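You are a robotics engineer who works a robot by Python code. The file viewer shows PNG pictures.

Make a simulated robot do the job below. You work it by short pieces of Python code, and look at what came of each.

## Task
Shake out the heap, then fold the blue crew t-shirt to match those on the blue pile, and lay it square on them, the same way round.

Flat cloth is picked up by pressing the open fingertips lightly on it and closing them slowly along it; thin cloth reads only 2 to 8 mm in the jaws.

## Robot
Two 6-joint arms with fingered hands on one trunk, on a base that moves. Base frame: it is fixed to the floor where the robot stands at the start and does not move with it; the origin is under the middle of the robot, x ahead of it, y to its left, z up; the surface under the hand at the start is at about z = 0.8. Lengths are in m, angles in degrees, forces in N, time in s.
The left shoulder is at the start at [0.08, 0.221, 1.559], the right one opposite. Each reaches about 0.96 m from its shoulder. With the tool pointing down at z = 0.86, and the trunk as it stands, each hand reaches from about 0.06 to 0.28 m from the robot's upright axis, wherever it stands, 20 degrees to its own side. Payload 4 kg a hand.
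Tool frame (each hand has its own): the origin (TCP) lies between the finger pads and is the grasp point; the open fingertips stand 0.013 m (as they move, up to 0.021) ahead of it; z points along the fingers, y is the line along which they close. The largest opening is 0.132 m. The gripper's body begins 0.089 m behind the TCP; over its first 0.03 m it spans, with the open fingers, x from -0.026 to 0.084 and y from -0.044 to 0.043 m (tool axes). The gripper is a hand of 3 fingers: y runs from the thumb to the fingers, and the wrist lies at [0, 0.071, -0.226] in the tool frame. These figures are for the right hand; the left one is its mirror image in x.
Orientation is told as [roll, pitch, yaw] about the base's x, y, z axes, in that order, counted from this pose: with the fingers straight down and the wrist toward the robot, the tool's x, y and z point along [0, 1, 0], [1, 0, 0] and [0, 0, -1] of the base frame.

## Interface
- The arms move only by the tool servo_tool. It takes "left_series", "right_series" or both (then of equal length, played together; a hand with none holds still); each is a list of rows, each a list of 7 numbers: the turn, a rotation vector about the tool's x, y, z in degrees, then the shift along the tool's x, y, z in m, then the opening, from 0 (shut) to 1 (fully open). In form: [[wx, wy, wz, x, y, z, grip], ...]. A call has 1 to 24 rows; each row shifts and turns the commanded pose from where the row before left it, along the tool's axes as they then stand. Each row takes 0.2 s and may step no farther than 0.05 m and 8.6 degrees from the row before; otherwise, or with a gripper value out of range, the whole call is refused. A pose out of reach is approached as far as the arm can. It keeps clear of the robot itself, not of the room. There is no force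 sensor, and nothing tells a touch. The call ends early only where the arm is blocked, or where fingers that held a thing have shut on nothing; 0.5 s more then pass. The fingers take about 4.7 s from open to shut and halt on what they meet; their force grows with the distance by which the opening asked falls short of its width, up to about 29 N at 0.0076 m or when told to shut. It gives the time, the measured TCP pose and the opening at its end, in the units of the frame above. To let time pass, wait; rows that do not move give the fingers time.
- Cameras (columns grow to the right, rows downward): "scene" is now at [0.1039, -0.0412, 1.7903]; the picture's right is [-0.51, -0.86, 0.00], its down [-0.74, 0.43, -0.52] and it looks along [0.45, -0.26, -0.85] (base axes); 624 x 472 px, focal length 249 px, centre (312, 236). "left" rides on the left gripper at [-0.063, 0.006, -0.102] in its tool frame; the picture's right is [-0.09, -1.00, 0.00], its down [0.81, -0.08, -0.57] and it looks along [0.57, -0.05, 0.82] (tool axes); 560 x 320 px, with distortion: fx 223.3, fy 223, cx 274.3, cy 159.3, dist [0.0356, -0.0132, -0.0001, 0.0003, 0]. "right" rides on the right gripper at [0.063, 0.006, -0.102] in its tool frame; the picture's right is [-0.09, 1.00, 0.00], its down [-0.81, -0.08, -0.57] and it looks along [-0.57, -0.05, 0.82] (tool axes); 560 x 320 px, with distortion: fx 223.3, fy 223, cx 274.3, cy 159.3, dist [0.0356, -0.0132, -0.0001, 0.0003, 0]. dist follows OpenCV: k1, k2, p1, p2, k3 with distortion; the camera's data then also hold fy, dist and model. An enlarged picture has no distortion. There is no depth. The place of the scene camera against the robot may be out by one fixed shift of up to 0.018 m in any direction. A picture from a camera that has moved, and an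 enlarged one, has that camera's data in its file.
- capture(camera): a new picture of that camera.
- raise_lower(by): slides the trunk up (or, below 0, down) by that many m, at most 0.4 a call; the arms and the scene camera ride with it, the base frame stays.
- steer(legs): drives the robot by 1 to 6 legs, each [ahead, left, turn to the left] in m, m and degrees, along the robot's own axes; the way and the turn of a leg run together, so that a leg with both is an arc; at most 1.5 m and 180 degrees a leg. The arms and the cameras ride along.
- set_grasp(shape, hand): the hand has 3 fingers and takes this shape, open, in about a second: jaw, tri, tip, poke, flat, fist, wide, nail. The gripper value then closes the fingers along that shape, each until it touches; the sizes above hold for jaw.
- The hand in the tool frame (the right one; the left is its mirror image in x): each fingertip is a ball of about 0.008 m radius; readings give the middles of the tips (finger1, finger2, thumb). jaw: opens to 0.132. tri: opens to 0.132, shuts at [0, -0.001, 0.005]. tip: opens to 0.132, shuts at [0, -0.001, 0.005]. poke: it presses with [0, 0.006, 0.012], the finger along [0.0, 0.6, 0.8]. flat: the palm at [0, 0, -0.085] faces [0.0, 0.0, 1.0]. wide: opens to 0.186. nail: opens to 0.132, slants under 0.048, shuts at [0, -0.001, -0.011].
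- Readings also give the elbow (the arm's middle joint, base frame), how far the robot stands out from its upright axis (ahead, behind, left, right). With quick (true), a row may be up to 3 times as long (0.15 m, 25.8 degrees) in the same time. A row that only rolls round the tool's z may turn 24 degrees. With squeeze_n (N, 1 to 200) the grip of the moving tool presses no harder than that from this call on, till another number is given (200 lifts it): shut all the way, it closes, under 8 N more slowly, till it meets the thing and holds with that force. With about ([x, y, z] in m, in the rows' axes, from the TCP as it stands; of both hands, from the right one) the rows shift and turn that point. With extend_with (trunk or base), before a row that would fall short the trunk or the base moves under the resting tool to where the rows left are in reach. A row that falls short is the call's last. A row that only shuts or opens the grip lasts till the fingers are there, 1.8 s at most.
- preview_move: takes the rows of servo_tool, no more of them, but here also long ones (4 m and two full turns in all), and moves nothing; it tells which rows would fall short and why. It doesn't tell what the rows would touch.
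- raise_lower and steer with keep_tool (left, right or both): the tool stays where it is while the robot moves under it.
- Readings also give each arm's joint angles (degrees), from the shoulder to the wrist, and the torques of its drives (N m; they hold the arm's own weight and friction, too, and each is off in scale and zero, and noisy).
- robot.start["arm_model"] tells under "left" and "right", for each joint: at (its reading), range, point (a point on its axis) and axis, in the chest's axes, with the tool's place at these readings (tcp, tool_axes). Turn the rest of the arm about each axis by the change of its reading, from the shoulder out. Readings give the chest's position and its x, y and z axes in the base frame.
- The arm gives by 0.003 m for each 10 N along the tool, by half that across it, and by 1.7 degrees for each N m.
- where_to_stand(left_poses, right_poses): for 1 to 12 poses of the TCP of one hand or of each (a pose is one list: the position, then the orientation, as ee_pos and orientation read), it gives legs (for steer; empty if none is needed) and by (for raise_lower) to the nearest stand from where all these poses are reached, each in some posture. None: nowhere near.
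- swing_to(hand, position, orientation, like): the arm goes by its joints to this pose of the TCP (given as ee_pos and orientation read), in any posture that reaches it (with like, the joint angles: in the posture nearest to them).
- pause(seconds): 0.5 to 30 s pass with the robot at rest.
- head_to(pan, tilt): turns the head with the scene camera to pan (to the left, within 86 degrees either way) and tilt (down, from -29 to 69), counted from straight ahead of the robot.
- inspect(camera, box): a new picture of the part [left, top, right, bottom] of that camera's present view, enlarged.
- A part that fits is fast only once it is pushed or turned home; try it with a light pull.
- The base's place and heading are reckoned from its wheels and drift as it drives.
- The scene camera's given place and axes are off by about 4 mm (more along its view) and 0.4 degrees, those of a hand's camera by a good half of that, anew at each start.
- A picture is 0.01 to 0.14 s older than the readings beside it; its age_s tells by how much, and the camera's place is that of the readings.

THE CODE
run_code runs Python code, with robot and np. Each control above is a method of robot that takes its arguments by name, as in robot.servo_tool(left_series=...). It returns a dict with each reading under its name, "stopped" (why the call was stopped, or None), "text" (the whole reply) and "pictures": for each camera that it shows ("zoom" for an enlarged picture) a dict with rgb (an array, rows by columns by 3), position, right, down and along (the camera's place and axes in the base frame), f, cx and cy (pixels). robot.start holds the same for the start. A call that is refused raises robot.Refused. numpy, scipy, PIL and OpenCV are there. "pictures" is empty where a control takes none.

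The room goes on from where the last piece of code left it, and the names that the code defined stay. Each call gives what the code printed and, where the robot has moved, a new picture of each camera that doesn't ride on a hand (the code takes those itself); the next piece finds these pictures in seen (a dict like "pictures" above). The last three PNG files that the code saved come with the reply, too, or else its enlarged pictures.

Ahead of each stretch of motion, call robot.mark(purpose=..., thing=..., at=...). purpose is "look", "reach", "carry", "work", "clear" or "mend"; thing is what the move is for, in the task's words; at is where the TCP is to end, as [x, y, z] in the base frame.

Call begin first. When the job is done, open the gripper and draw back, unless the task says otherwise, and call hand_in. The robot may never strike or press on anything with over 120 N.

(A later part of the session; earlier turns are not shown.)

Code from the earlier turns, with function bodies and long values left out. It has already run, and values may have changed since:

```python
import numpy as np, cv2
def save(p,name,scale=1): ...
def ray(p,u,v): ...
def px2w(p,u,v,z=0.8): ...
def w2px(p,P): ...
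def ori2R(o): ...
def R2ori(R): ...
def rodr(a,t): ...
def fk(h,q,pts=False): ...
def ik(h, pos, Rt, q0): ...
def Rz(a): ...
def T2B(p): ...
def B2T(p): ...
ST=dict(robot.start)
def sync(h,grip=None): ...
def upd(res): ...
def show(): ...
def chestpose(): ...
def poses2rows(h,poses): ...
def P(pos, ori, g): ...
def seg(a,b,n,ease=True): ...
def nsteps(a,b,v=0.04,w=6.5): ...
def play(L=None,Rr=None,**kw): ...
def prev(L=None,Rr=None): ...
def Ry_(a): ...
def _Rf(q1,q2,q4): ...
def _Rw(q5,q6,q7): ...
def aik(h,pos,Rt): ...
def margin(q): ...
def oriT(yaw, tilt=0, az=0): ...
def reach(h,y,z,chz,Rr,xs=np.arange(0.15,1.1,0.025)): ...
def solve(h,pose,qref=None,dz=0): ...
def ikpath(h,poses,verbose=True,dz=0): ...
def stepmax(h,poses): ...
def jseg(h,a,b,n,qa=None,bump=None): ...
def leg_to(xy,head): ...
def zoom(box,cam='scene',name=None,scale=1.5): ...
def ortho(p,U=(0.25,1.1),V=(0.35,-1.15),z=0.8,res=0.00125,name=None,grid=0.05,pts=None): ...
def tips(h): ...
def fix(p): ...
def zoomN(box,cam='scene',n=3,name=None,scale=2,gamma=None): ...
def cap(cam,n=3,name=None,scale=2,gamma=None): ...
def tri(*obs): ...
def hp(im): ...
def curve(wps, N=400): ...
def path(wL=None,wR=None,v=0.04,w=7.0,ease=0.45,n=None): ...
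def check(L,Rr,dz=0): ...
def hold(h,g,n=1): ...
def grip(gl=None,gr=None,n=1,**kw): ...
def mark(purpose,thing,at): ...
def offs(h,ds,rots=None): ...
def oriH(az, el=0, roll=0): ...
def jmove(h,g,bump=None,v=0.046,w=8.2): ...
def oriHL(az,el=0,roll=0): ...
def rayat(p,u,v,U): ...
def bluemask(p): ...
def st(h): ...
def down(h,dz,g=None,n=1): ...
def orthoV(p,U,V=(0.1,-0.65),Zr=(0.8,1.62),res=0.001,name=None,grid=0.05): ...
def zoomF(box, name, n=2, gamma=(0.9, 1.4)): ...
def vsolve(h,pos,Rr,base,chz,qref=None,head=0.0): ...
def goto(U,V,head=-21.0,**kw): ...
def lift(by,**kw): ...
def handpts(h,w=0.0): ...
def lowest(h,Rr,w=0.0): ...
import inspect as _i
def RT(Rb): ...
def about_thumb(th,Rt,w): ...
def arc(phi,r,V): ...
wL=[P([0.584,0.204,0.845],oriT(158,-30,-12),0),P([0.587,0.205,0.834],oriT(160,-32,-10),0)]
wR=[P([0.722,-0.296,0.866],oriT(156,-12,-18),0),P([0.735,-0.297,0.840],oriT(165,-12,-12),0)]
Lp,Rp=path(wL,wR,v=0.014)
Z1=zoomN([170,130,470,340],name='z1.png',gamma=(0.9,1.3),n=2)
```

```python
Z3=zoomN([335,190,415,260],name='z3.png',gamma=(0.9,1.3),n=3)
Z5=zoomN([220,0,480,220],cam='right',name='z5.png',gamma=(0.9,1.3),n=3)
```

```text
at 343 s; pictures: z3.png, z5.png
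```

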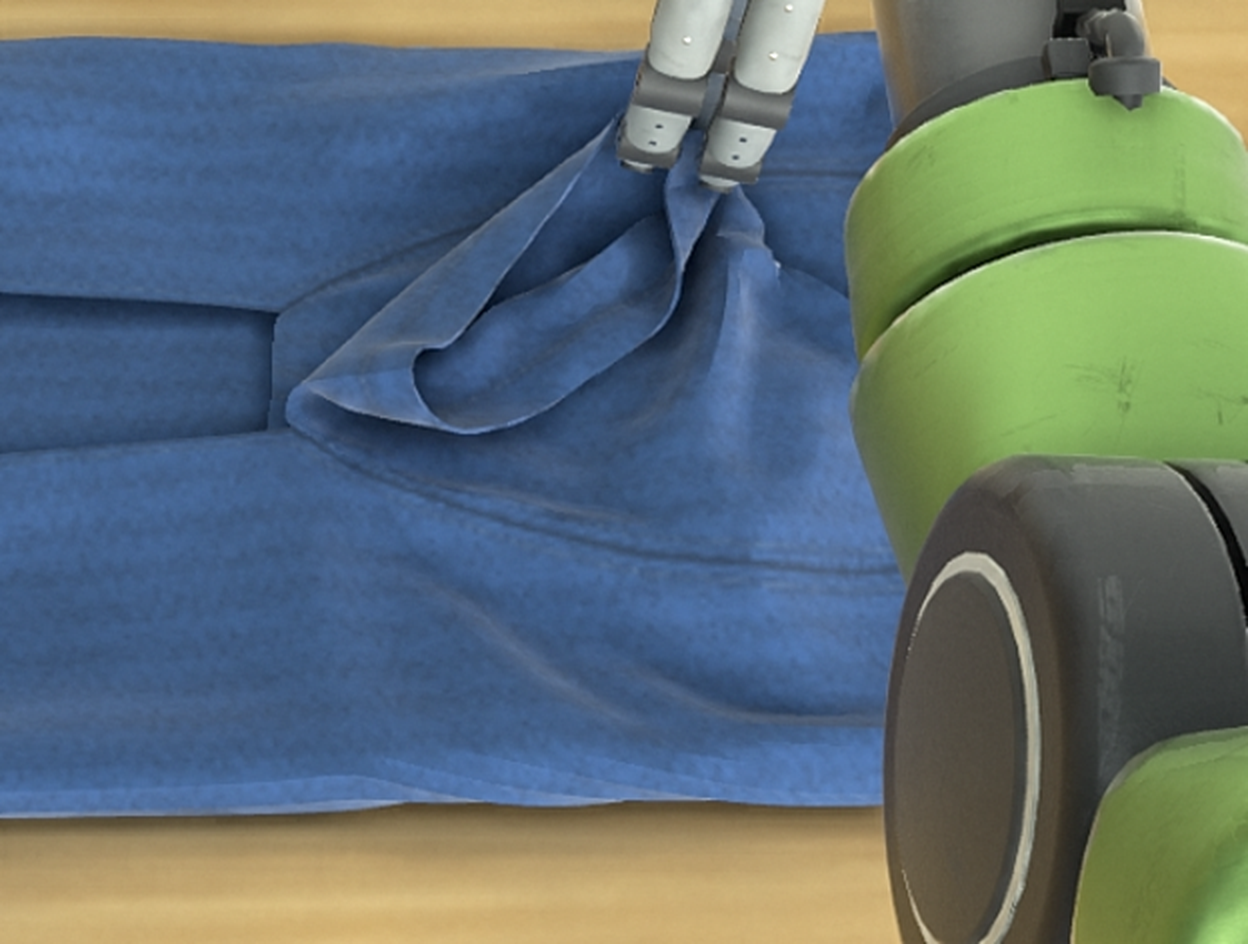

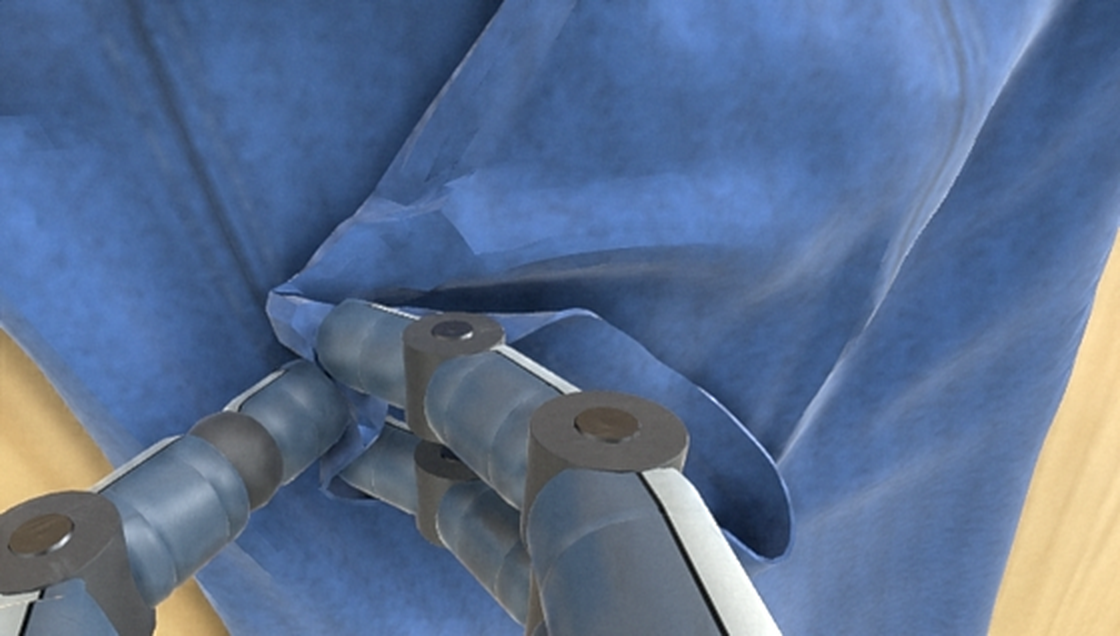

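```python
for a,b_ in (((415,375),(775,558)),((430,420),(790,530)),((475,433),(770,455)),((670,320),(590,312)),((550,405),(690,382)),((290,420),(785,470))):
    print(a,b_,tri((Z3,a[0]/2,a[1]/2),(Z5,b_[0]/2,b_[1]/2)))
for (u,v) in ((415,365),(440,428),(500,428),(600,372),(670,320)):
    print(u,v,[(z,B2T(px2w(Z3,u/2,v/2,z))[:2].round(3).tolist(),(np.array(w2px(Z5,px2w(Z3,u/2,v/2,z)))*2).round(0).tolist()) for z in (0.83,0.845,0.86)])
```

```text
(415, 375) (775, 558) (array([ 0.6493, -0.2105,  0.8409]), [0.0027, 0.0027])
(430, 420) (790, 530) (array([ 0.6399, -0.2132,  0.8353]), [0.0047, 0.0047])
(475, 433) (770, 455) (array([ 0.6396, -0.229 ,  0.8256]), [0.002, 0.002])
(670, 320) (590, 312) (array([ 0.6802, -0.2893,  0.8235]), [0.0017, 0.0017])
(550, 405) (690, 382) (array([ 0.6549, -0.254 ,  0.8166]), [0.0011, 0.0011])
(290, 420) (785, 470) (array([ 0.6345, -0.191 ,  0.817 ]), [0.0161, 0.0161])
415 365 [(0.83, [0.658, -0.215], [718.0, 524.0]), (0.845, [0.647, -0.211], [800.0, 554.0]), (0.86, [0.636, -0.208], [892.0, 588.0])]
440 428 [(0.83, [0.637, -0.22], [796.0, 479.0]), (0.845, [0.626, -0.216], [882.0, 507.0]), (0.86, [0.616, -0.212], [981.0, 540.0])]
500 428 [(0.83, [0.637, -0.236], [799.0, 430.0]), (0.845, [0.626, -0.232], [891.0, 458.0]), (0.86, [0.616, -0.228], [997.0, 490.0])]
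600 372 [(0.83, [0.656, -0.266], [724.0, 361.0]), (0.845, [0.645, -0.262], [823.0, 388.0]), (0.86, [0.634, -0.257], [939.0, 420.0])]
670 320 [(0.83, [0.674, -0.288], [639.0, 307.0]), (0.845, [0.663, -0.283], [742.0, 333.0]), (0.86, [0.652, -0.279], [864.0, 365.0])]
at 343 s; pictures: none, as the robot has not moved
```

```python
sync('left'); sync('right')
wL=[P([0.590,0.205,0.831],oriT(160,-32,-10),0)]
wR=[P([0.751,-0.301,0.836],oriT(165,-8,-12),0)]
Lp,Rp=path(wL,wR,v=0.007); check(Lp,Rp); play(Lp,Rp)
mark('clear','near side fold of the t-shirt',[0.76,-0.29,0.89])
grip(0.17,0.17,1)
wL=[P([0.615,0.207,0.838],oriT(160,-28,-10),0.2),P([0.635,0.21,0.885],oriT(152,-10,-10),0.25)]
wR=[P([0.778,-0.297,0.842],oriT(163,0,-12),0.2),P([0.765,-0.285,0.89],oriT(152,6,-12),0.25)]
Lp,Rp=path(wL,wR,v=0.016); check(Lp,Rp); play(Lp,Rp); show()
Z3=zoomN([335,190,415,260],name='z3.png',gamma=(0.9,1.3),n=3)
B=cap('right',name='b.png',gamma=(0.9,1.3))
Z1=zoomN([170,130,470,340],name='z1.png',gamma=(0.9,1.3),n=2)
```

```text
left margins [13, 13, 13, 13] maxjump 2.1 end q [  3.  31.   0.  65.   8. -90. 159.]
  n 4 step (np.float64(0.1), np.float64(0.001))
right margins [7, 7, 7, 8] maxjump 3.3 end q [   2.   45.    0.   42.   -9.  -56. -164.]
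  n 4 step (np.float64(1.2), np.float64(0.005))
left margins [13, 13, 14, 17, 19, 21, 22, 23] maxjump 5.5 end q [  6.  26.   0.  83.  19. -85. 149.]
  n 8 step (np.float64(5.8), np.float64(0.013))
right margins [9, 10, 13, 18, 22, 24, 26, 27] maxjump 5.1 end q [  -2.   37.    0.   64.  -23.  -60. -145.]
  n 8 step (np.float64(4.4), np.float64(0.013))
left T [0.635  0.21   0.8848] [  3.1 -10.  151.9] w 0.0322 err [ 0.   0.  -0.2] q [6.4, 25.8, 0.0, 84.1, 18.6, -85.8, 149.3]
right T [ 0.7645 -0.2843  0.8901] [ -1.7   5.7 152. ] w 0.0315 err [-0.3  0.8  0.1] q [-1.8, 35.8, 0.0, 65.6, -22.8, -61.1, -145.6]
t 347.7 stopped None base [-0.0172, -0.0447, -20.9] chest [-0.0101, -0.0462, 1.3613]
at 348 s; pictures: scene, z3.png, b.png, z1.png
```

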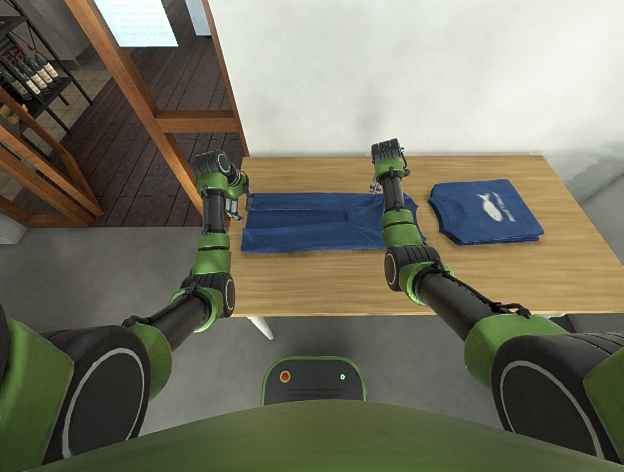

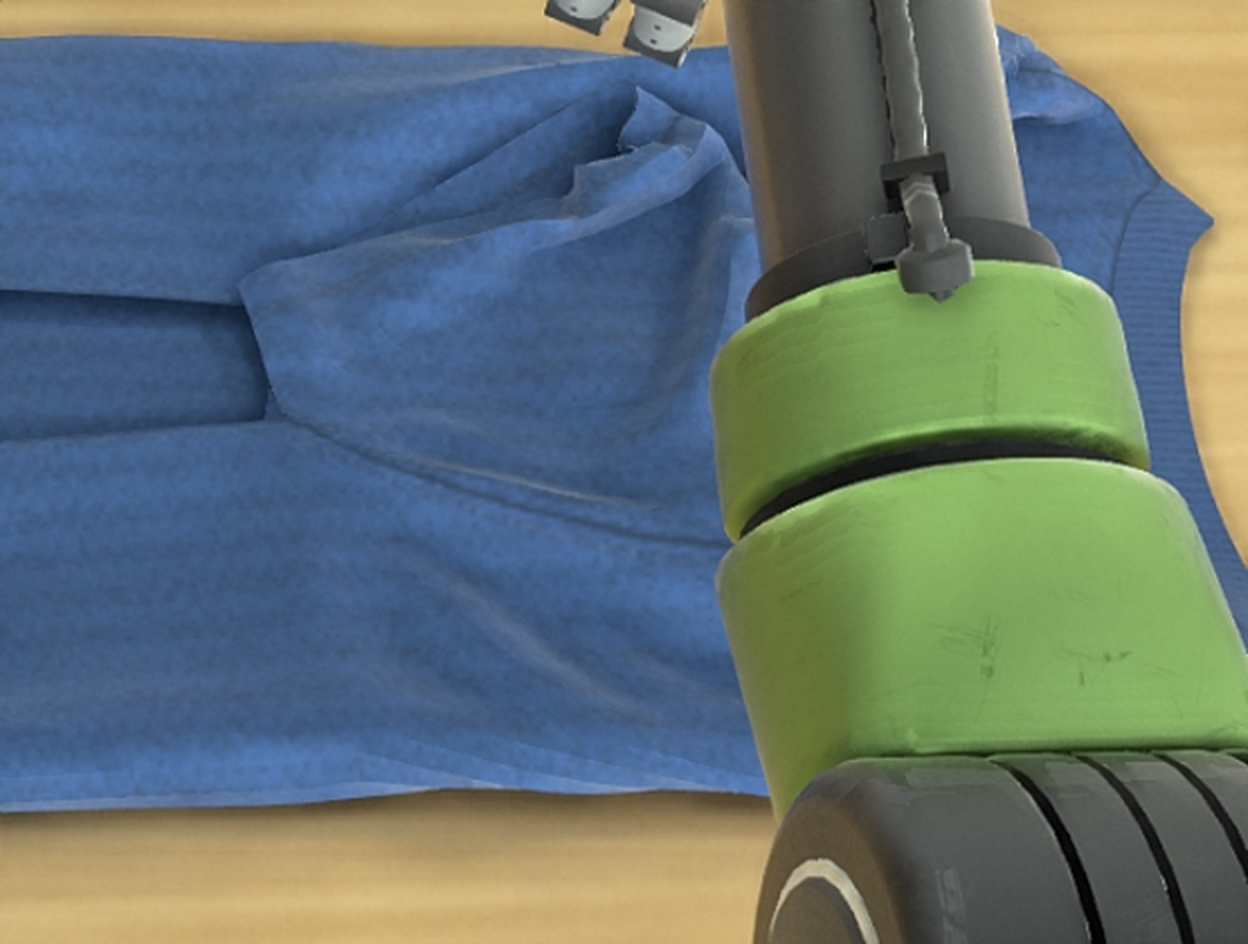

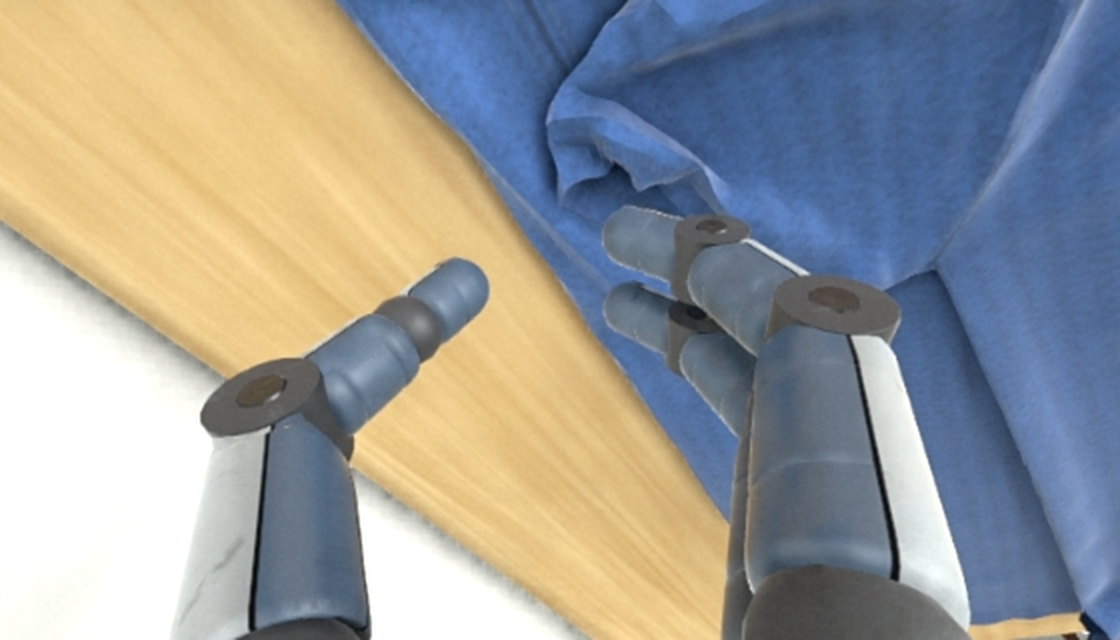

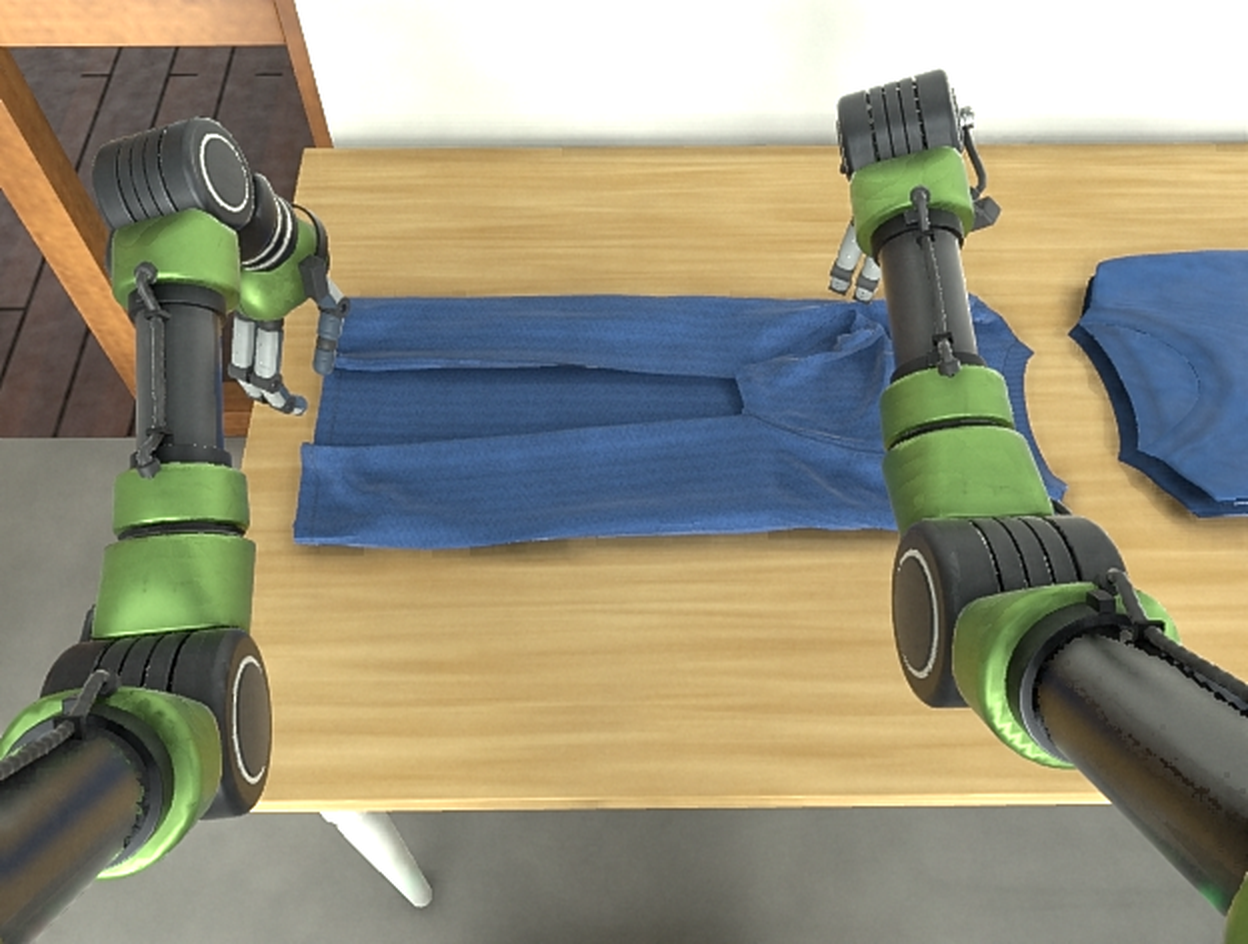

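```python
ortho(Z1,(0.4,0.9),(0.3,-0.6),0.811,0.00075,name='o.png')
import types
fs=[k for k,v in globals().items() if isinstance(v,types.FunctionType)]
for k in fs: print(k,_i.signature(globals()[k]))
am=robot.start['arm_model']; print(am['right'] if not isinstance(am['right'],dict) else {k:(v if k!='joints' else v) for k,v in am['right'].items()})
print(ST['stands out'],ST['trunk travel left (down, up)'],ST['chest position'],ST['chest axes'],ST['left_elbow'],ST['right_elbow'])
```

```text
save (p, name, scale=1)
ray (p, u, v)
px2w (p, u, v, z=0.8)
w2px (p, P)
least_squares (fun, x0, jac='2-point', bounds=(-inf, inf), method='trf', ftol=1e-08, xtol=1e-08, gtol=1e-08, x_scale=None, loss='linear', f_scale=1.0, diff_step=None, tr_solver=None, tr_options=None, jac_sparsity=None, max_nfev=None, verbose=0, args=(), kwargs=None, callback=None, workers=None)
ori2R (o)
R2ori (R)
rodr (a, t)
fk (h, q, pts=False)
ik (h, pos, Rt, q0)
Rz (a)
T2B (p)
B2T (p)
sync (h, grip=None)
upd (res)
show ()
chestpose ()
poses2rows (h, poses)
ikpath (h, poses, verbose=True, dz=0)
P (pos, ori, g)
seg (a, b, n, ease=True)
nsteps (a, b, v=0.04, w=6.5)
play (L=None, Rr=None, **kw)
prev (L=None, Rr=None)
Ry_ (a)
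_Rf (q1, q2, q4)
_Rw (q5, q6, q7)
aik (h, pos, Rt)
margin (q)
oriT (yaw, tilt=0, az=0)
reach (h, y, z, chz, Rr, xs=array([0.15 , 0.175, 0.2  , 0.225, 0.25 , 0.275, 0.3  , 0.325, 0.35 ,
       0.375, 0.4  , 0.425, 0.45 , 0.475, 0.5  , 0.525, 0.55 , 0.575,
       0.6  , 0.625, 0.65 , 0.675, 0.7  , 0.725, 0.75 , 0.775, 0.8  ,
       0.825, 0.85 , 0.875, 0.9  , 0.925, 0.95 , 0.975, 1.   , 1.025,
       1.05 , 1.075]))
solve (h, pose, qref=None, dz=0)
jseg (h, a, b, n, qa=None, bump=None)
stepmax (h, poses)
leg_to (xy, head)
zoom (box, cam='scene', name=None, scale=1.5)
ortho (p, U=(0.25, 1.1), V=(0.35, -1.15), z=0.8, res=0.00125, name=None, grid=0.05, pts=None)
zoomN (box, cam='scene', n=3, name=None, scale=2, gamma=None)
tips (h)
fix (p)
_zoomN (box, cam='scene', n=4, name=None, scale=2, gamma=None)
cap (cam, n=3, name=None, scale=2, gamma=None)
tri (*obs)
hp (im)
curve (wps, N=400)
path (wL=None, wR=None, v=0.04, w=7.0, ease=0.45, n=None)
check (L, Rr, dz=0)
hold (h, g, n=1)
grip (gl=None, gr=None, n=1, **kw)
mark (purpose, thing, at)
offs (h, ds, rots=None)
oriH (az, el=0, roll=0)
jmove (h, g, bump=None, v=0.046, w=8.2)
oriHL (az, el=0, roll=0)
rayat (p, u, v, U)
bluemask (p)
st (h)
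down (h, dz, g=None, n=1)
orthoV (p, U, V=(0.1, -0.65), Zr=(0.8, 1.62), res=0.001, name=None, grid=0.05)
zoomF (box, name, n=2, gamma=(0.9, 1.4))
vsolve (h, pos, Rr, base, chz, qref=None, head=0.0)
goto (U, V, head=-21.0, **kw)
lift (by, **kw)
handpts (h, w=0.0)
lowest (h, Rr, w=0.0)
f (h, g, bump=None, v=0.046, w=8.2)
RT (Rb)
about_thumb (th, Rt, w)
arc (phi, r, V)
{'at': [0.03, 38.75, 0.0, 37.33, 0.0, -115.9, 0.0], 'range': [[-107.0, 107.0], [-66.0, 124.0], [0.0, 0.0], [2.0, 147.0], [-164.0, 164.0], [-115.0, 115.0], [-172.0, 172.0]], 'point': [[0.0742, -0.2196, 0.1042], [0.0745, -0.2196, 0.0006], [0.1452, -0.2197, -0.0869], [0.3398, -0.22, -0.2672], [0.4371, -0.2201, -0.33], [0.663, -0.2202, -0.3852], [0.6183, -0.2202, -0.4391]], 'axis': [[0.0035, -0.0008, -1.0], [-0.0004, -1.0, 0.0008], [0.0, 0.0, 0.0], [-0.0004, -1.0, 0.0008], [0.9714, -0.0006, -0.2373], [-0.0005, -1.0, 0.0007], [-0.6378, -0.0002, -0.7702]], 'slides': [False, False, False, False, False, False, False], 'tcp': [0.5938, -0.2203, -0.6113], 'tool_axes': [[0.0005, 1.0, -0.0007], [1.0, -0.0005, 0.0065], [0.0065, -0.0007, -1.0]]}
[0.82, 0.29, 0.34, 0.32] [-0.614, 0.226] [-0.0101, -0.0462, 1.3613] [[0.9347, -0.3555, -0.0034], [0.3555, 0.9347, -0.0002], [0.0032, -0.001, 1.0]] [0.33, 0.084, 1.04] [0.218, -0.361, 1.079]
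at 348 s; pictures: o.png
```

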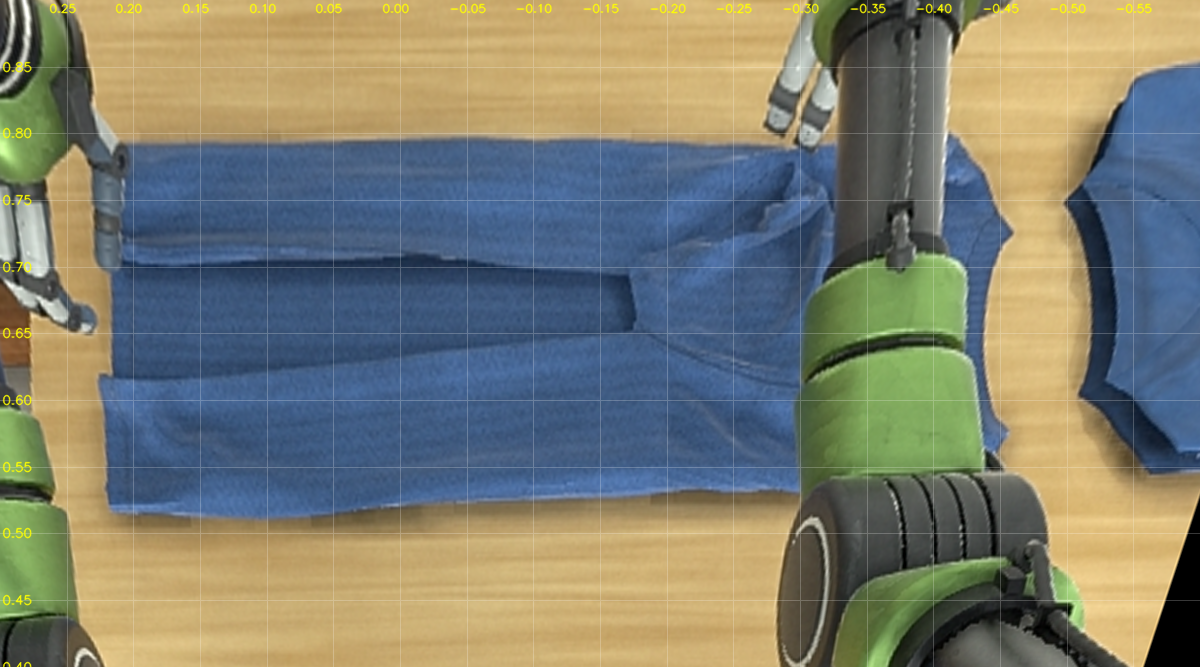

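```python
r_=fk('right',ST['right_joint angles'],pts=True); print(type(r_),len(r_)); print([np.round(x,3) for x in r_])
print(chestpose())
print(vsolve('right',[0.56,0.2,0.815],oriT(-90),(0.09,0.02),1.38,qref=[-20,0,0,100,40,-90,90]))
```

```text
<class 'tuple'> 3
[array([ 0.754, -0.239, -0.466]), array([[-0.471, -0.876,  0.109],
       [-0.882,  0.471, -0.022],
       [-0.032, -0.106, -0.994]]), array([[ 0.074, -0.22 ,  0.104],
       [ 0.074, -0.22 ,  0.001],
       [ 0.141, -0.218, -0.09 ],
       [ 0.326, -0.212, -0.281],
       [ 0.44 , -0.208, -0.296],
       [ 0.668, -0.201, -0.249],
       [ 0.713, -0.224, -0.298]])]
(array([-0.0101, -0.0462,  1.3613]), array([[ 9.347e-01,  3.555e-01,  3.200e-03],
       [-3.555e-01,  9.347e-01, -1.000e-03],
       [-3.400e-03, -2.000e-04,  1.000e+00]]))
([-40, 20, 0, 76, 32, -70, 126], 44)
at 348 s; pictures: none, as the robot has not moved
```

```python
def caps(h,q):
    t,Rr,p=fk(h,q,pts=True)
    s=1 if h=='right' else -1
    cam=t+Rr@np.array([s*0.075,0.006,-0.10])
    return [('upper',p[1],p[3],0.06),('fore',p[3],p[5],0.052),('wrist',p[5],p[6],0.058),('body',p[6],t-0.095*Rr[:,2],0.046),
            ('fing',t-0.06*Rr[:,2]-0.04*Rr[:,1],t-0.06*Rr[:,2]+0.04*Rr[:,1],0.028),('tip',t-0.04*Rr[:,2],t,0.022),('cam',cam,cam,0.025)]
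def segd(a,b,c,d):
    s=np.linspace(0,1,15)[:,None]; A=a+(b-a)*s; C=c+(d-c)*s
    return np.linalg.norm(A[:,None]-C[None],axis=2).min()
def clear2(ql,qr):
    return min((round(segd(a,b,c,d)-r1-r2,3),n1,n2) for n1,a,b,r1 in caps('left',ql) for n2,c,d,r2 in caps('right',qr))
def cfg(bb,ch,pl,Rl,pr,Rr_,qL=[0,20,0,70,30,-80,90],qR=[0,0,0,100,30,-80,90],head=0.0):
    a=vsolve('left',pl,Rl,bb,ch,qref=qL,head=head); c=vsolve('right',pr,Rr_,bb,ch,qref=qR,head=head)
    if isinstance(a,str) or isinstance(c,str): return a,c
    return a,c,clear2(a[0],c[0])
def Ru(a):  # turn about +U; positive swings the wrist to the right
    a=np.radians(a); return np.array([[1,0,0],[0,np.cos(a),-np.sin(a)],[0,np.sin(a),np.cos(a)]])
def oriS(yaw,side,fwd=0):  # yaw, then lean the wrist sideways (side>0: wrist to the right), then tilt forward
    a=np.radians(-fwd); Rv=np.array([[np.cos(a),0,np.sin(a)],[0,1,0],[-np.sin(a),0,np.cos(a)]])
    return Ru(side)@Rv@oriT(yaw)
print(oriS(90,45)[:,2].round(2),oriS(90,0,20)[:,2].round(2))
for ch in (1.36,1.41):
  print('chest',ch)
  print(' hem ',cfg((0.09,0.02),ch,[0.75,0.2,0.815],oriS(92,0),[0.56,0.2,0.815],oriS(-88,0)))
  print(' top ',cfg((0.09,0.02),ch,[0.75,0.13,1.02],oriS(92,5,25),[0.56,0.13,1.02],oriS(-88,5,25)))
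  for fw in (0,15):
    print(' end ',fw,cfg((0.09,-0.42),ch,[0.75,-0.39,0.845],oriS(92,40,fw),[0.56,-0.39,0.845],oriS(-88,40,fw)))
```

```text
[ 0.    0.71 -0.71] [ 0.34  0.   -0.94]
chest 1.36
 hem  (([3, 33, 0, 59, 40, -92, 91], 23), ([-40, 21, 0, 78, 32, -74, 126], 40), (np.float64(0.001), 'fore', 'wrist'))
 top  (([-7, 26, 0, 104, 33, -99, 103], 16), ([-39, 12, 0, 123, 21, -89, 127], 23), (np.float64(-0.013), 'fore', 'body'))
 end  0 (([-26, 49, 0, 33, 0, -81, 118], 31), ([-7, 2, 0, 92, 80, -85, 93], 30), (np.float64(0.042), 'body', 'cam'))
 end  15 (([-28, 35, 0, 59, -5, -81, 110], 33), ([-9, -7, 0, 100, 79, -71, 84], 43), (np.float64(0.039), 'wrist', 'cam'))
chest 1.41
 hem  (([3, 35, 0, 48, 40, -84, 84], 30), ([-40, 21, 0, 70, 34, -67, 121], 47), (np.float64(0.022), 'fore', 'wrist'))
 top  (([-7, 22, 0, 100, 32, -92, 99], 22), ([-39, 7, 0, 119, 21, -81, 124], 27), (np.float64(-0.002), 'fore', 'body'))
 end  0 ('far 0.731', ([-7, 3, 0, 82, 81, -83, 85], 31))
 end  15 (([-28, 36, 0, 47, -5, -72, 111], 43), ([-9, -6, 0, 91, 82, -70, 75], 45), (np.float64(0.027), 'wrist', 'cam'))
at 348 s; pictures: none, as the robot has not moved
```

```python
def fmt(r):
    if len(r)<3: return r
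    return (r[0][1],r[1][1],float(r[2][0]),r[2][1],r[2][2],r[0][0][3],r[1][0][3])
for ch in (1.38,):
  for bV in (0.02,0.07,0.12):
    for yl,yr in ((92,-88),(100,-100),(105,-75)):
      print(ch,bV,yl,yr,' hem',fmt(cfg((0.09,bV),ch,[0.75,0.2,0.815],oriS(yl,0),[0.56,0.2,0.815],oriS(yr,0))),
        'top',fmt(cfg((0.09,bV),ch,[0.75,0.12,1.02],oriS(yl,0,25),[0.56,0.12,1.02],oriS(yr,20,20))))
for bV in (-0.33,-0.38,-0.42):
  for sl,fl in ((30,20),(40,20),(40,30)):
    print(bV,sl,fl,fmt(cfg((0.09,bV),1.38,[0.75,-0.39,0.845],oriS(92,sl,fl),[0.56,-0.39,0.845],oriS(-88,40,15))))
```

```text
1.38 0.02 92 -88  hem (25, 43, 0.005, 'fore', 'wrist', 55, 75) top (21, 23, 0.016, 'fore', 'fing', 102, 123)
1.38 0.02 100 -100  hem (29, 35, 0.004, 'fore', 'wrist', 59, 78) top (26, 22, 0.018, 'fore', 'fing', 104, 125)
1.38 0.02 105 -75  hem (32, 36, 0.002, 'fore', 'wrist', 61, 72) top (29, 25, 0.002, 'fore', 'fing', 105, 122)
1.38 0.07 92 -88  hem (29, 39, 0.028, 'fore', 'wrist', 55, 82) top (24, 19, 0.025, 'fore', 'fing', 100, 127)
1.38 0.07 100 -100  hem (33, 38, 0.013, 'fore', 'wrist', 59, 85) top (29, 18, 0.022, 'fore', 'fing', 102, 129)
1.38 0.07 105 -75  hem (35, 32, 0.013, 'fore', 'wrist', 61, 79) top (32, 21, 0.014, 'wrist', 'cam', 103, 125)
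1.38 0.12 92 -88  hem (32, 35, 0.038, 'fore', 'wrist', 54, 88) top (27, 17, 0.033, 'wrist', 'cam', 98, 130)
1.38 0.12 100 -100  hem (36, 41, 0.035, 'fore', 'wrist', 57, 91) top (32, 15, 0.032, 'fore', 'fing', 99, 131)
1.38 0.12 105 -75  hem (39, 27, 0.022, 'fore', 'wrist', 59, 85) top (35, 19, 0.014, 'wrist', 'cam', 100, 128)
-0.33 30 20 (46, 29, 0.026, 'wrist', 'cam', 52, 97)
-0.33 40 20 (37, 29, 0.015, 'wrist', 'cam', 39, 97)
-0.33 40 30 (49, 29, -0.012, 'wrist', 'cam', 53, 97)
-0.38 30 20 (42, 37, 0.021, 'wrist', 'cam', 62, 97)
-0.38 40 20 (41, 37, 0.022, 'wrist', 'cam', 53, 97)
-0.38 40 30 (46, 37, -0.015, 'wrist', 'cam', 63, 97)
-0.42 30 20 (39, 44, 0.027, 'wrist', 'cam', 68, 96)
-0.42 40 20 (39, 44, 0.008, 'wrist', 'cam', 60, 96)
-0.42 40 30 (44, 44, -0.018, 'wrist', 'cam', 69, 96)
at 348 s; pictures: none, as the robot has not moved
```

```python
for sl,fl in ((25,25),(30,20),(35,25),(30,12)):
    print(sl,fl,fmt(cfg((0.09,-0.285),1.361,[0.75,-0.37,0.85],oriS(92,sl,fl),[0.56,-0.37,0.85],oriS(-88,40,15))))
print(fmt(cfg((0.09,0.12),1.361,[0.75,0.2,0.815],oriS(92,0),[0.56,0.2,0.815],oriS(-88,0))),fmt(cfg((0.09,0.12),1.361,[0.75,0.115,0.99],oriS(92,0,22),[0.56,0.115,0.99],oriS(-88,18,18))))
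sync('left'); sync('right')
wR=[P([0.69,-0.215,0.905],oriT(80,18,10),0.25),P([0.585,-0.10,0.91],oriT(0,34,15),0.25),P([0.50,0.0,0.89],oriT(-55,16,25),0.25),P([0.473,0.033,0.875],oriT(-88,0),0.25)]
wL=[P([0.665,0.208,0.884],oriT(137,-3),0.25),P([0.70,0.205,0.882],oriT(120,4),0.25),P([0.73,0.202,0.878],oriT(103,10),0.25),P([0.745,0.2,0.875],oriT(92,12),0.25)]
Lp,Rp=path(wL,wR,v=0.04,w=8.2); check(Lp,Rp)
```

```text
25 25 (46, 24, 0.024, 'wrist', 'cam', 61, 101)
30 20 (44, 24, 0.034, 'wrist', 'cam', 52, 101)
35 25 (45, 24, 0.007, 'wrist', 'cam', 52, 101)
30 12 (37, 24, 0.052, 'wrist', 'cam', 40, 101)
(29, 32, 0.031, 'fore', 'wrist', 58, 91) (27, 18, 0.03, 'wrist', 'cam', 95, 128)
left margins [24, 25, 27, 29, 31, 32, 32, 32, 32, 32, 32, 32, 32, 32, 32, 32, 32, 32, 32, 32, 31, 31, 31, 30, 30, 30, 29, 29, 28, 28, 27, 27, 27] maxjump 2.7 end q [  9.  42.   0.  53.  42. -88.  80.]
  n 33 step (np.float64(2.4), np.float64(0.004))
right margins [31, 38, 46, 41, 37, 32, 27, 22, 17, 12, 7, 3, -1, -5, -7, -9, -10, -10, -9, -7, -7, -7, -5, -2, 1, 5, 9, 13, 16, 19, 22, 24, 25] maxjump 10.6 end q [-30.  13.   0.  99.  35. -90. 125.]
  n 33 step (np.float64(7.9), np.float64(0.02))
at 348 s; pictures: none, as the robot has not moved
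```

```python
wR=[P([0.70,-0.215,0.895],oriT(80,26,0),0.25),P([0.61,-0.11,0.895],oriT(5,48,0),0.25),P([0.51,-0.005,0.885],oriT(-55,24,10),0.25),P([0.473,0.033,0.875],oriT(-88,0),0.25)]
Lp,Rp=path(wL,wR,v=0.04,w=8.3); check(Lp,Rp)
```

```text
left margins [24, 25, 27, 29, 31, 32, 32, 32, 32, 32, 32, 32, 32, 32, 32, 32, 32, 32, 32, 31, 31, 31, 30, 30, 30, 30, 29, 29, 28, 28, 27, 27, 27] maxjump 2.5 end q [  9.  42.   0.  53.  42. -88.  80.]
  n 33 step (np.float64(2.3), np.float64(0.004))
right margins [31, 39, 48, 44, 40, 36, 31, 27, 22, 18, 14, 11, 8, 6, 5, 5, 5, 6, 8, 7, 5, 5, 5, 7, 9, 12, 16, 18, 20, 21, 23, 24, 25] maxjump 9.8 end q [-30.  13.   0.  99.  35. -90. 125.]
  n 33 step (np.float64(8.2), np.float64(0.02))
at 348 s; pictures: none, as the robot has not moved
```

```python
mark('reach','hem of the t-shirt',[0.56,0.2,0.815])
play(Lp,Rp)
goto(0.085,0.12,keep_tool='left'); show()
Z1=zoomN([230,160,560,380],name='z1.png',gamma=(0.9,1.3),n=2); 
A=cap('left',name='a.png',gamma=(0.9,1.3)); B=cap('right',name='b.png',gamma=(0.9,1.3))
```

```text
base T [0.075 0.096 0.   ] -20.7 stopped in leg 1: the robot was blocked (the scanner: something stands in the base's way); the commanded pose is now the measured one
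left T [0.7448 0.2003 0.8757] [-12.1   0.3  91.9] w 0.0322 err [0. 0. 0.] q [-5.5, 26.1, 0.0, 79.6, 38.4, -88.2, 97.7]
right T [0.5469 0.178  0.8737] [ -0.1  -0.1 -88.2] w 0.0315 err [0. 0. 0.] q [-30.3, 13.1, 0.0, 99.5, 34.3, -90.6, 125.8]
t 363.2 stopped stopped in leg 1: the robot was blocked (the scanner: something stands in the base's way); the commanded pose is now the measured one base [0.1047, 0.0631, -20.7] chest [0.1103, 0.0646, 1.3613]
at 363 s; pictures: scene, z1.png, a.png, b.png
```

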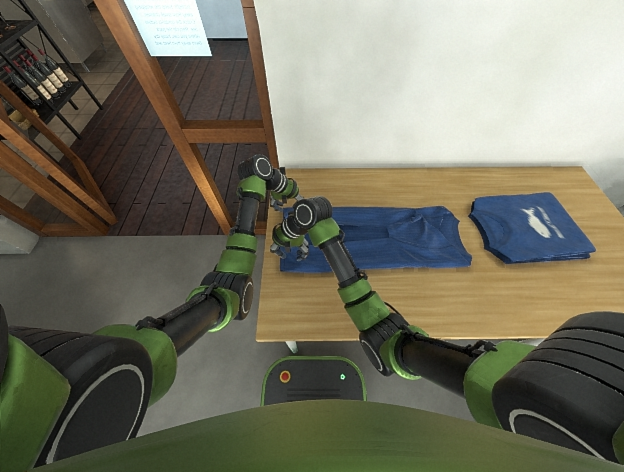

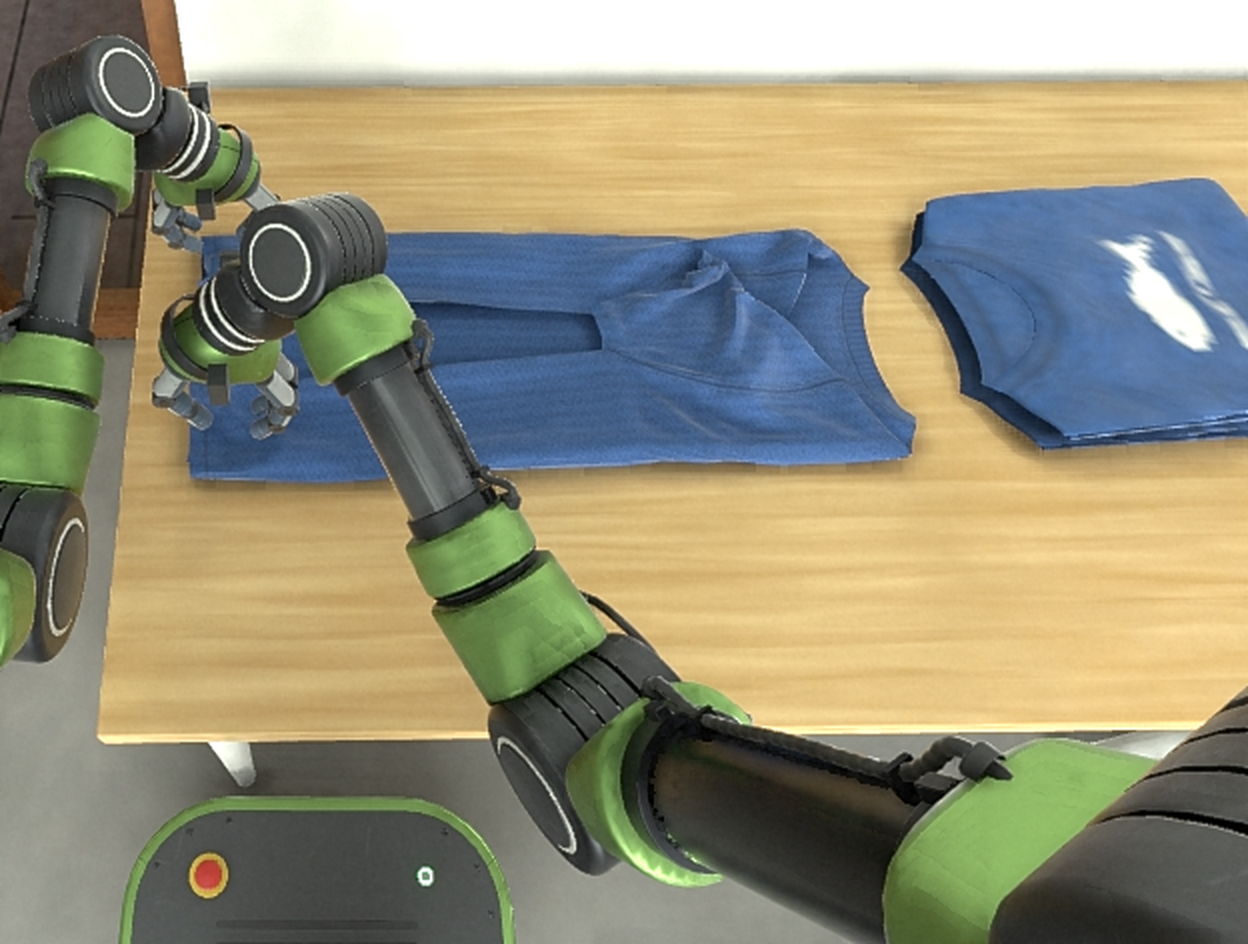

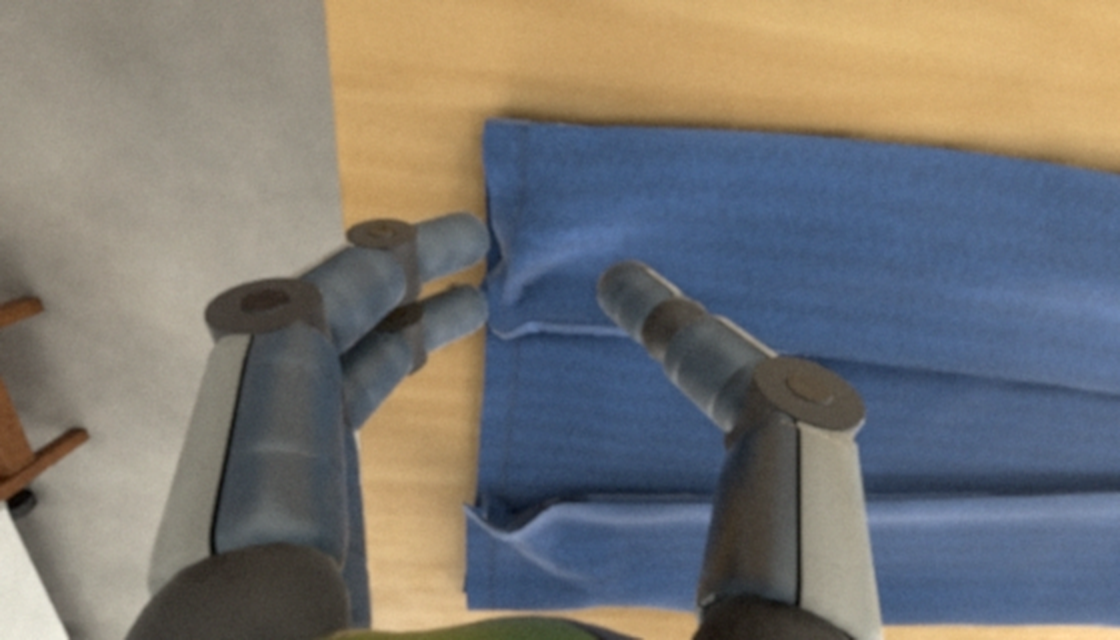

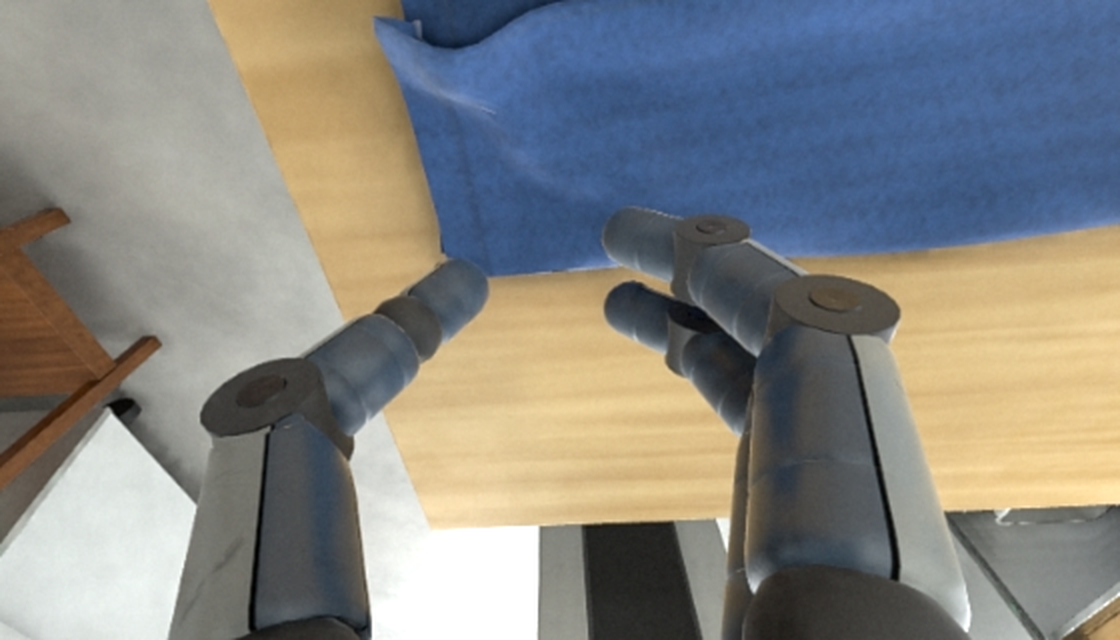

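```python
for nm,p_,pts in (('L',A,((487,120),(487,330),(505,337),(484,420),(464,506),(468,607),(700,128),(700,335))),('R',B,((374,17),(443,250),(490,276),(420,150),(620,268),(400,0)))):
    for u,v in pts: print(nm,(u,v),[B2T(px2w(p_,u/2,v/2,z))[:2].round(3).tolist() for z in (0.803,0.812)])
print('near flap corner',tri((A,464/2,506/2),(B,374/2,17/2)))
print('table corner',tri((B,430/2,527/2),(Z1,100/2,735/2)))
ortho(Z1,(0.3,0.95),(0.3,-0.75),0.811,0.00085,name='o.png')
print(fmt(cfg((0.075,0.096),1.361,[0.75,0.2,0.815],oriS(92,0),[0.56,0.2,0.815],oriS(-88,0))))
```

```text
L (487, 120) [[0.785, 0.227], [0.785, 0.226]]
L (487, 330) [[0.699, 0.221], [0.703, 0.221]]
L (505, 337) [[0.696, 0.213], [0.7, 0.213]]
L (484, 420) [[0.649, 0.219], [0.656, 0.219]]
L (464, 506) [[0.593, 0.226], [0.602, 0.225]]
L (468, 607) [[0.513, 0.22], [0.526, 0.219]]
L (700, 128) [[0.792, 0.146], [0.792, 0.149]]
L (700, 335) [[0.707, 0.124], [0.711, 0.128]]
R (374, 17) [[0.611, 0.229], [0.611, 0.226]]
R (443, 250) [[0.529, 0.224], [0.534, 0.221]]
R (490, 276) [[0.515, 0.206], [0.52, 0.204]]
R (420, 150) [[0.57, 0.224], [0.572, 0.222]]
R (620, 268) [[0.516, 0.149], [0.521, 0.15]]
R (400, 0) [[0.615, 0.22], [0.614, 0.218]]
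near flap corner (array([0.6108, 0.2241, 0.8203]), [0.0004, 0.0004])
table corner (array([0.303 , 0.2783, 0.7936]), [0.0017, 0.0017])
(29, 34, 0.021, 'fore', 'wrist', 53, 86)
at 363 s; pictures: o.png
```

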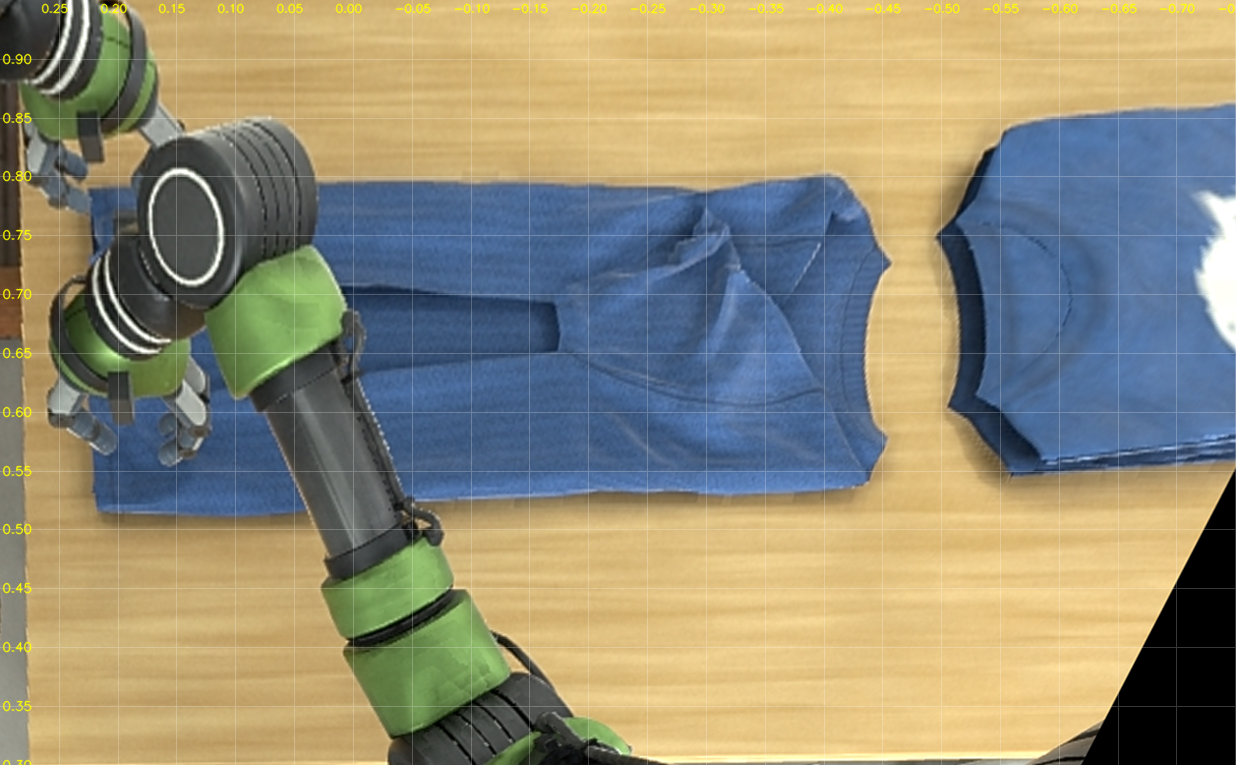

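```python
sync('left'); sync('right')
RLh=oriS(92,0); RRh=oriS(-88,0)
wL=[P([0.748,0.207,0.845],oriS(92,0,4),0.25),P([0.748,0.207,0.8152],RLh,0.25)]
wR=[P([0.557,0.204,0.845],RRh,0.25),P([0.558,0.206,0.8152],RRh,0.25)]
Lp,Rp=path(wL,wR,v=0.014); check(Lp,Rp); print(prev(Lp,Rp))
```

```text
left margins [27, 27, 27, 27, 28, 29, 29] maxjump 5.3 end q [ -4.  36.   0.  54.  40. -86.  94.]
  n 7 step (np.float64(2.8), np.float64(0.013))
right margins [25, 27, 29, 31, 33, 34, 35] maxjump 2.6 end q [-32.  15.   0.  86.  34. -80. 121.]
  n 7 step (np.float64(0.1), np.float64(0.013))
every row is in reach
left fingertips at the last pose, as now bent (base frame): [[0.792, -0.056, 0.81], [0.769, -0.048, 0.81], [0.765, -0.098, 0.811]]
right fingertips at the last pose, as now bent (base frame): [[0.598, -0.034, 0.81], [0.576, -0.026, 0.81], [0.603, 0.017, 0.811]]
None
at 363 s; pictures: scene
```

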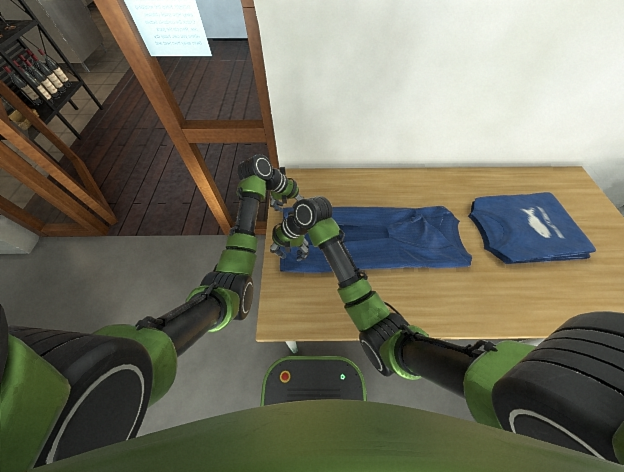

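```python
play(Lp,Rp); show(); print([B2T(t).round(4) for t in tips('left')]); print([B2T(t).round(4) for t in tips('right')])
Z4=zoomN([170,60,400,240],cam='left',name='z4.png',gamma=(0.9,1.3),n=2)
Z5=zoomN([160,40,400,240],cam='right',name='z5.png',gamma=(0.9,1.3),n=2)
```

```text
left T [0.748  0.2064 0.8171] [ 0.   0.2 91.9] w 0.0322 err [-0.2 -0.6  1.9] q [-4.3, 35.2, 0.0, 55.7, 40.0, -86.7, 95.1]
right T [0.5581 0.2062 0.8177] [  0.   -0.2 -88.2] w 0.032 err [0.1 0.2 2.5] q [-32.6, 15.2, 0.0, 87.0, 33.7, -80.8, 121.7]
t 365.1 stopped None base [0.1047, 0.0631, -20.7] chest [0.1095, 0.0648, 1.3615]
[array([0.7588, 0.2317, 0.8122]), array([0.735 , 0.2298, 0.812 ]), array([0.7487, 0.1815, 0.8133])]
[array([0.5706, 0.1824, 0.8127]), array([0.5466, 0.1817, 0.8127]), array([0.5568, 0.2316, 0.8133])]
at 365 s; pictures: scene, z4.png, z5.png
```

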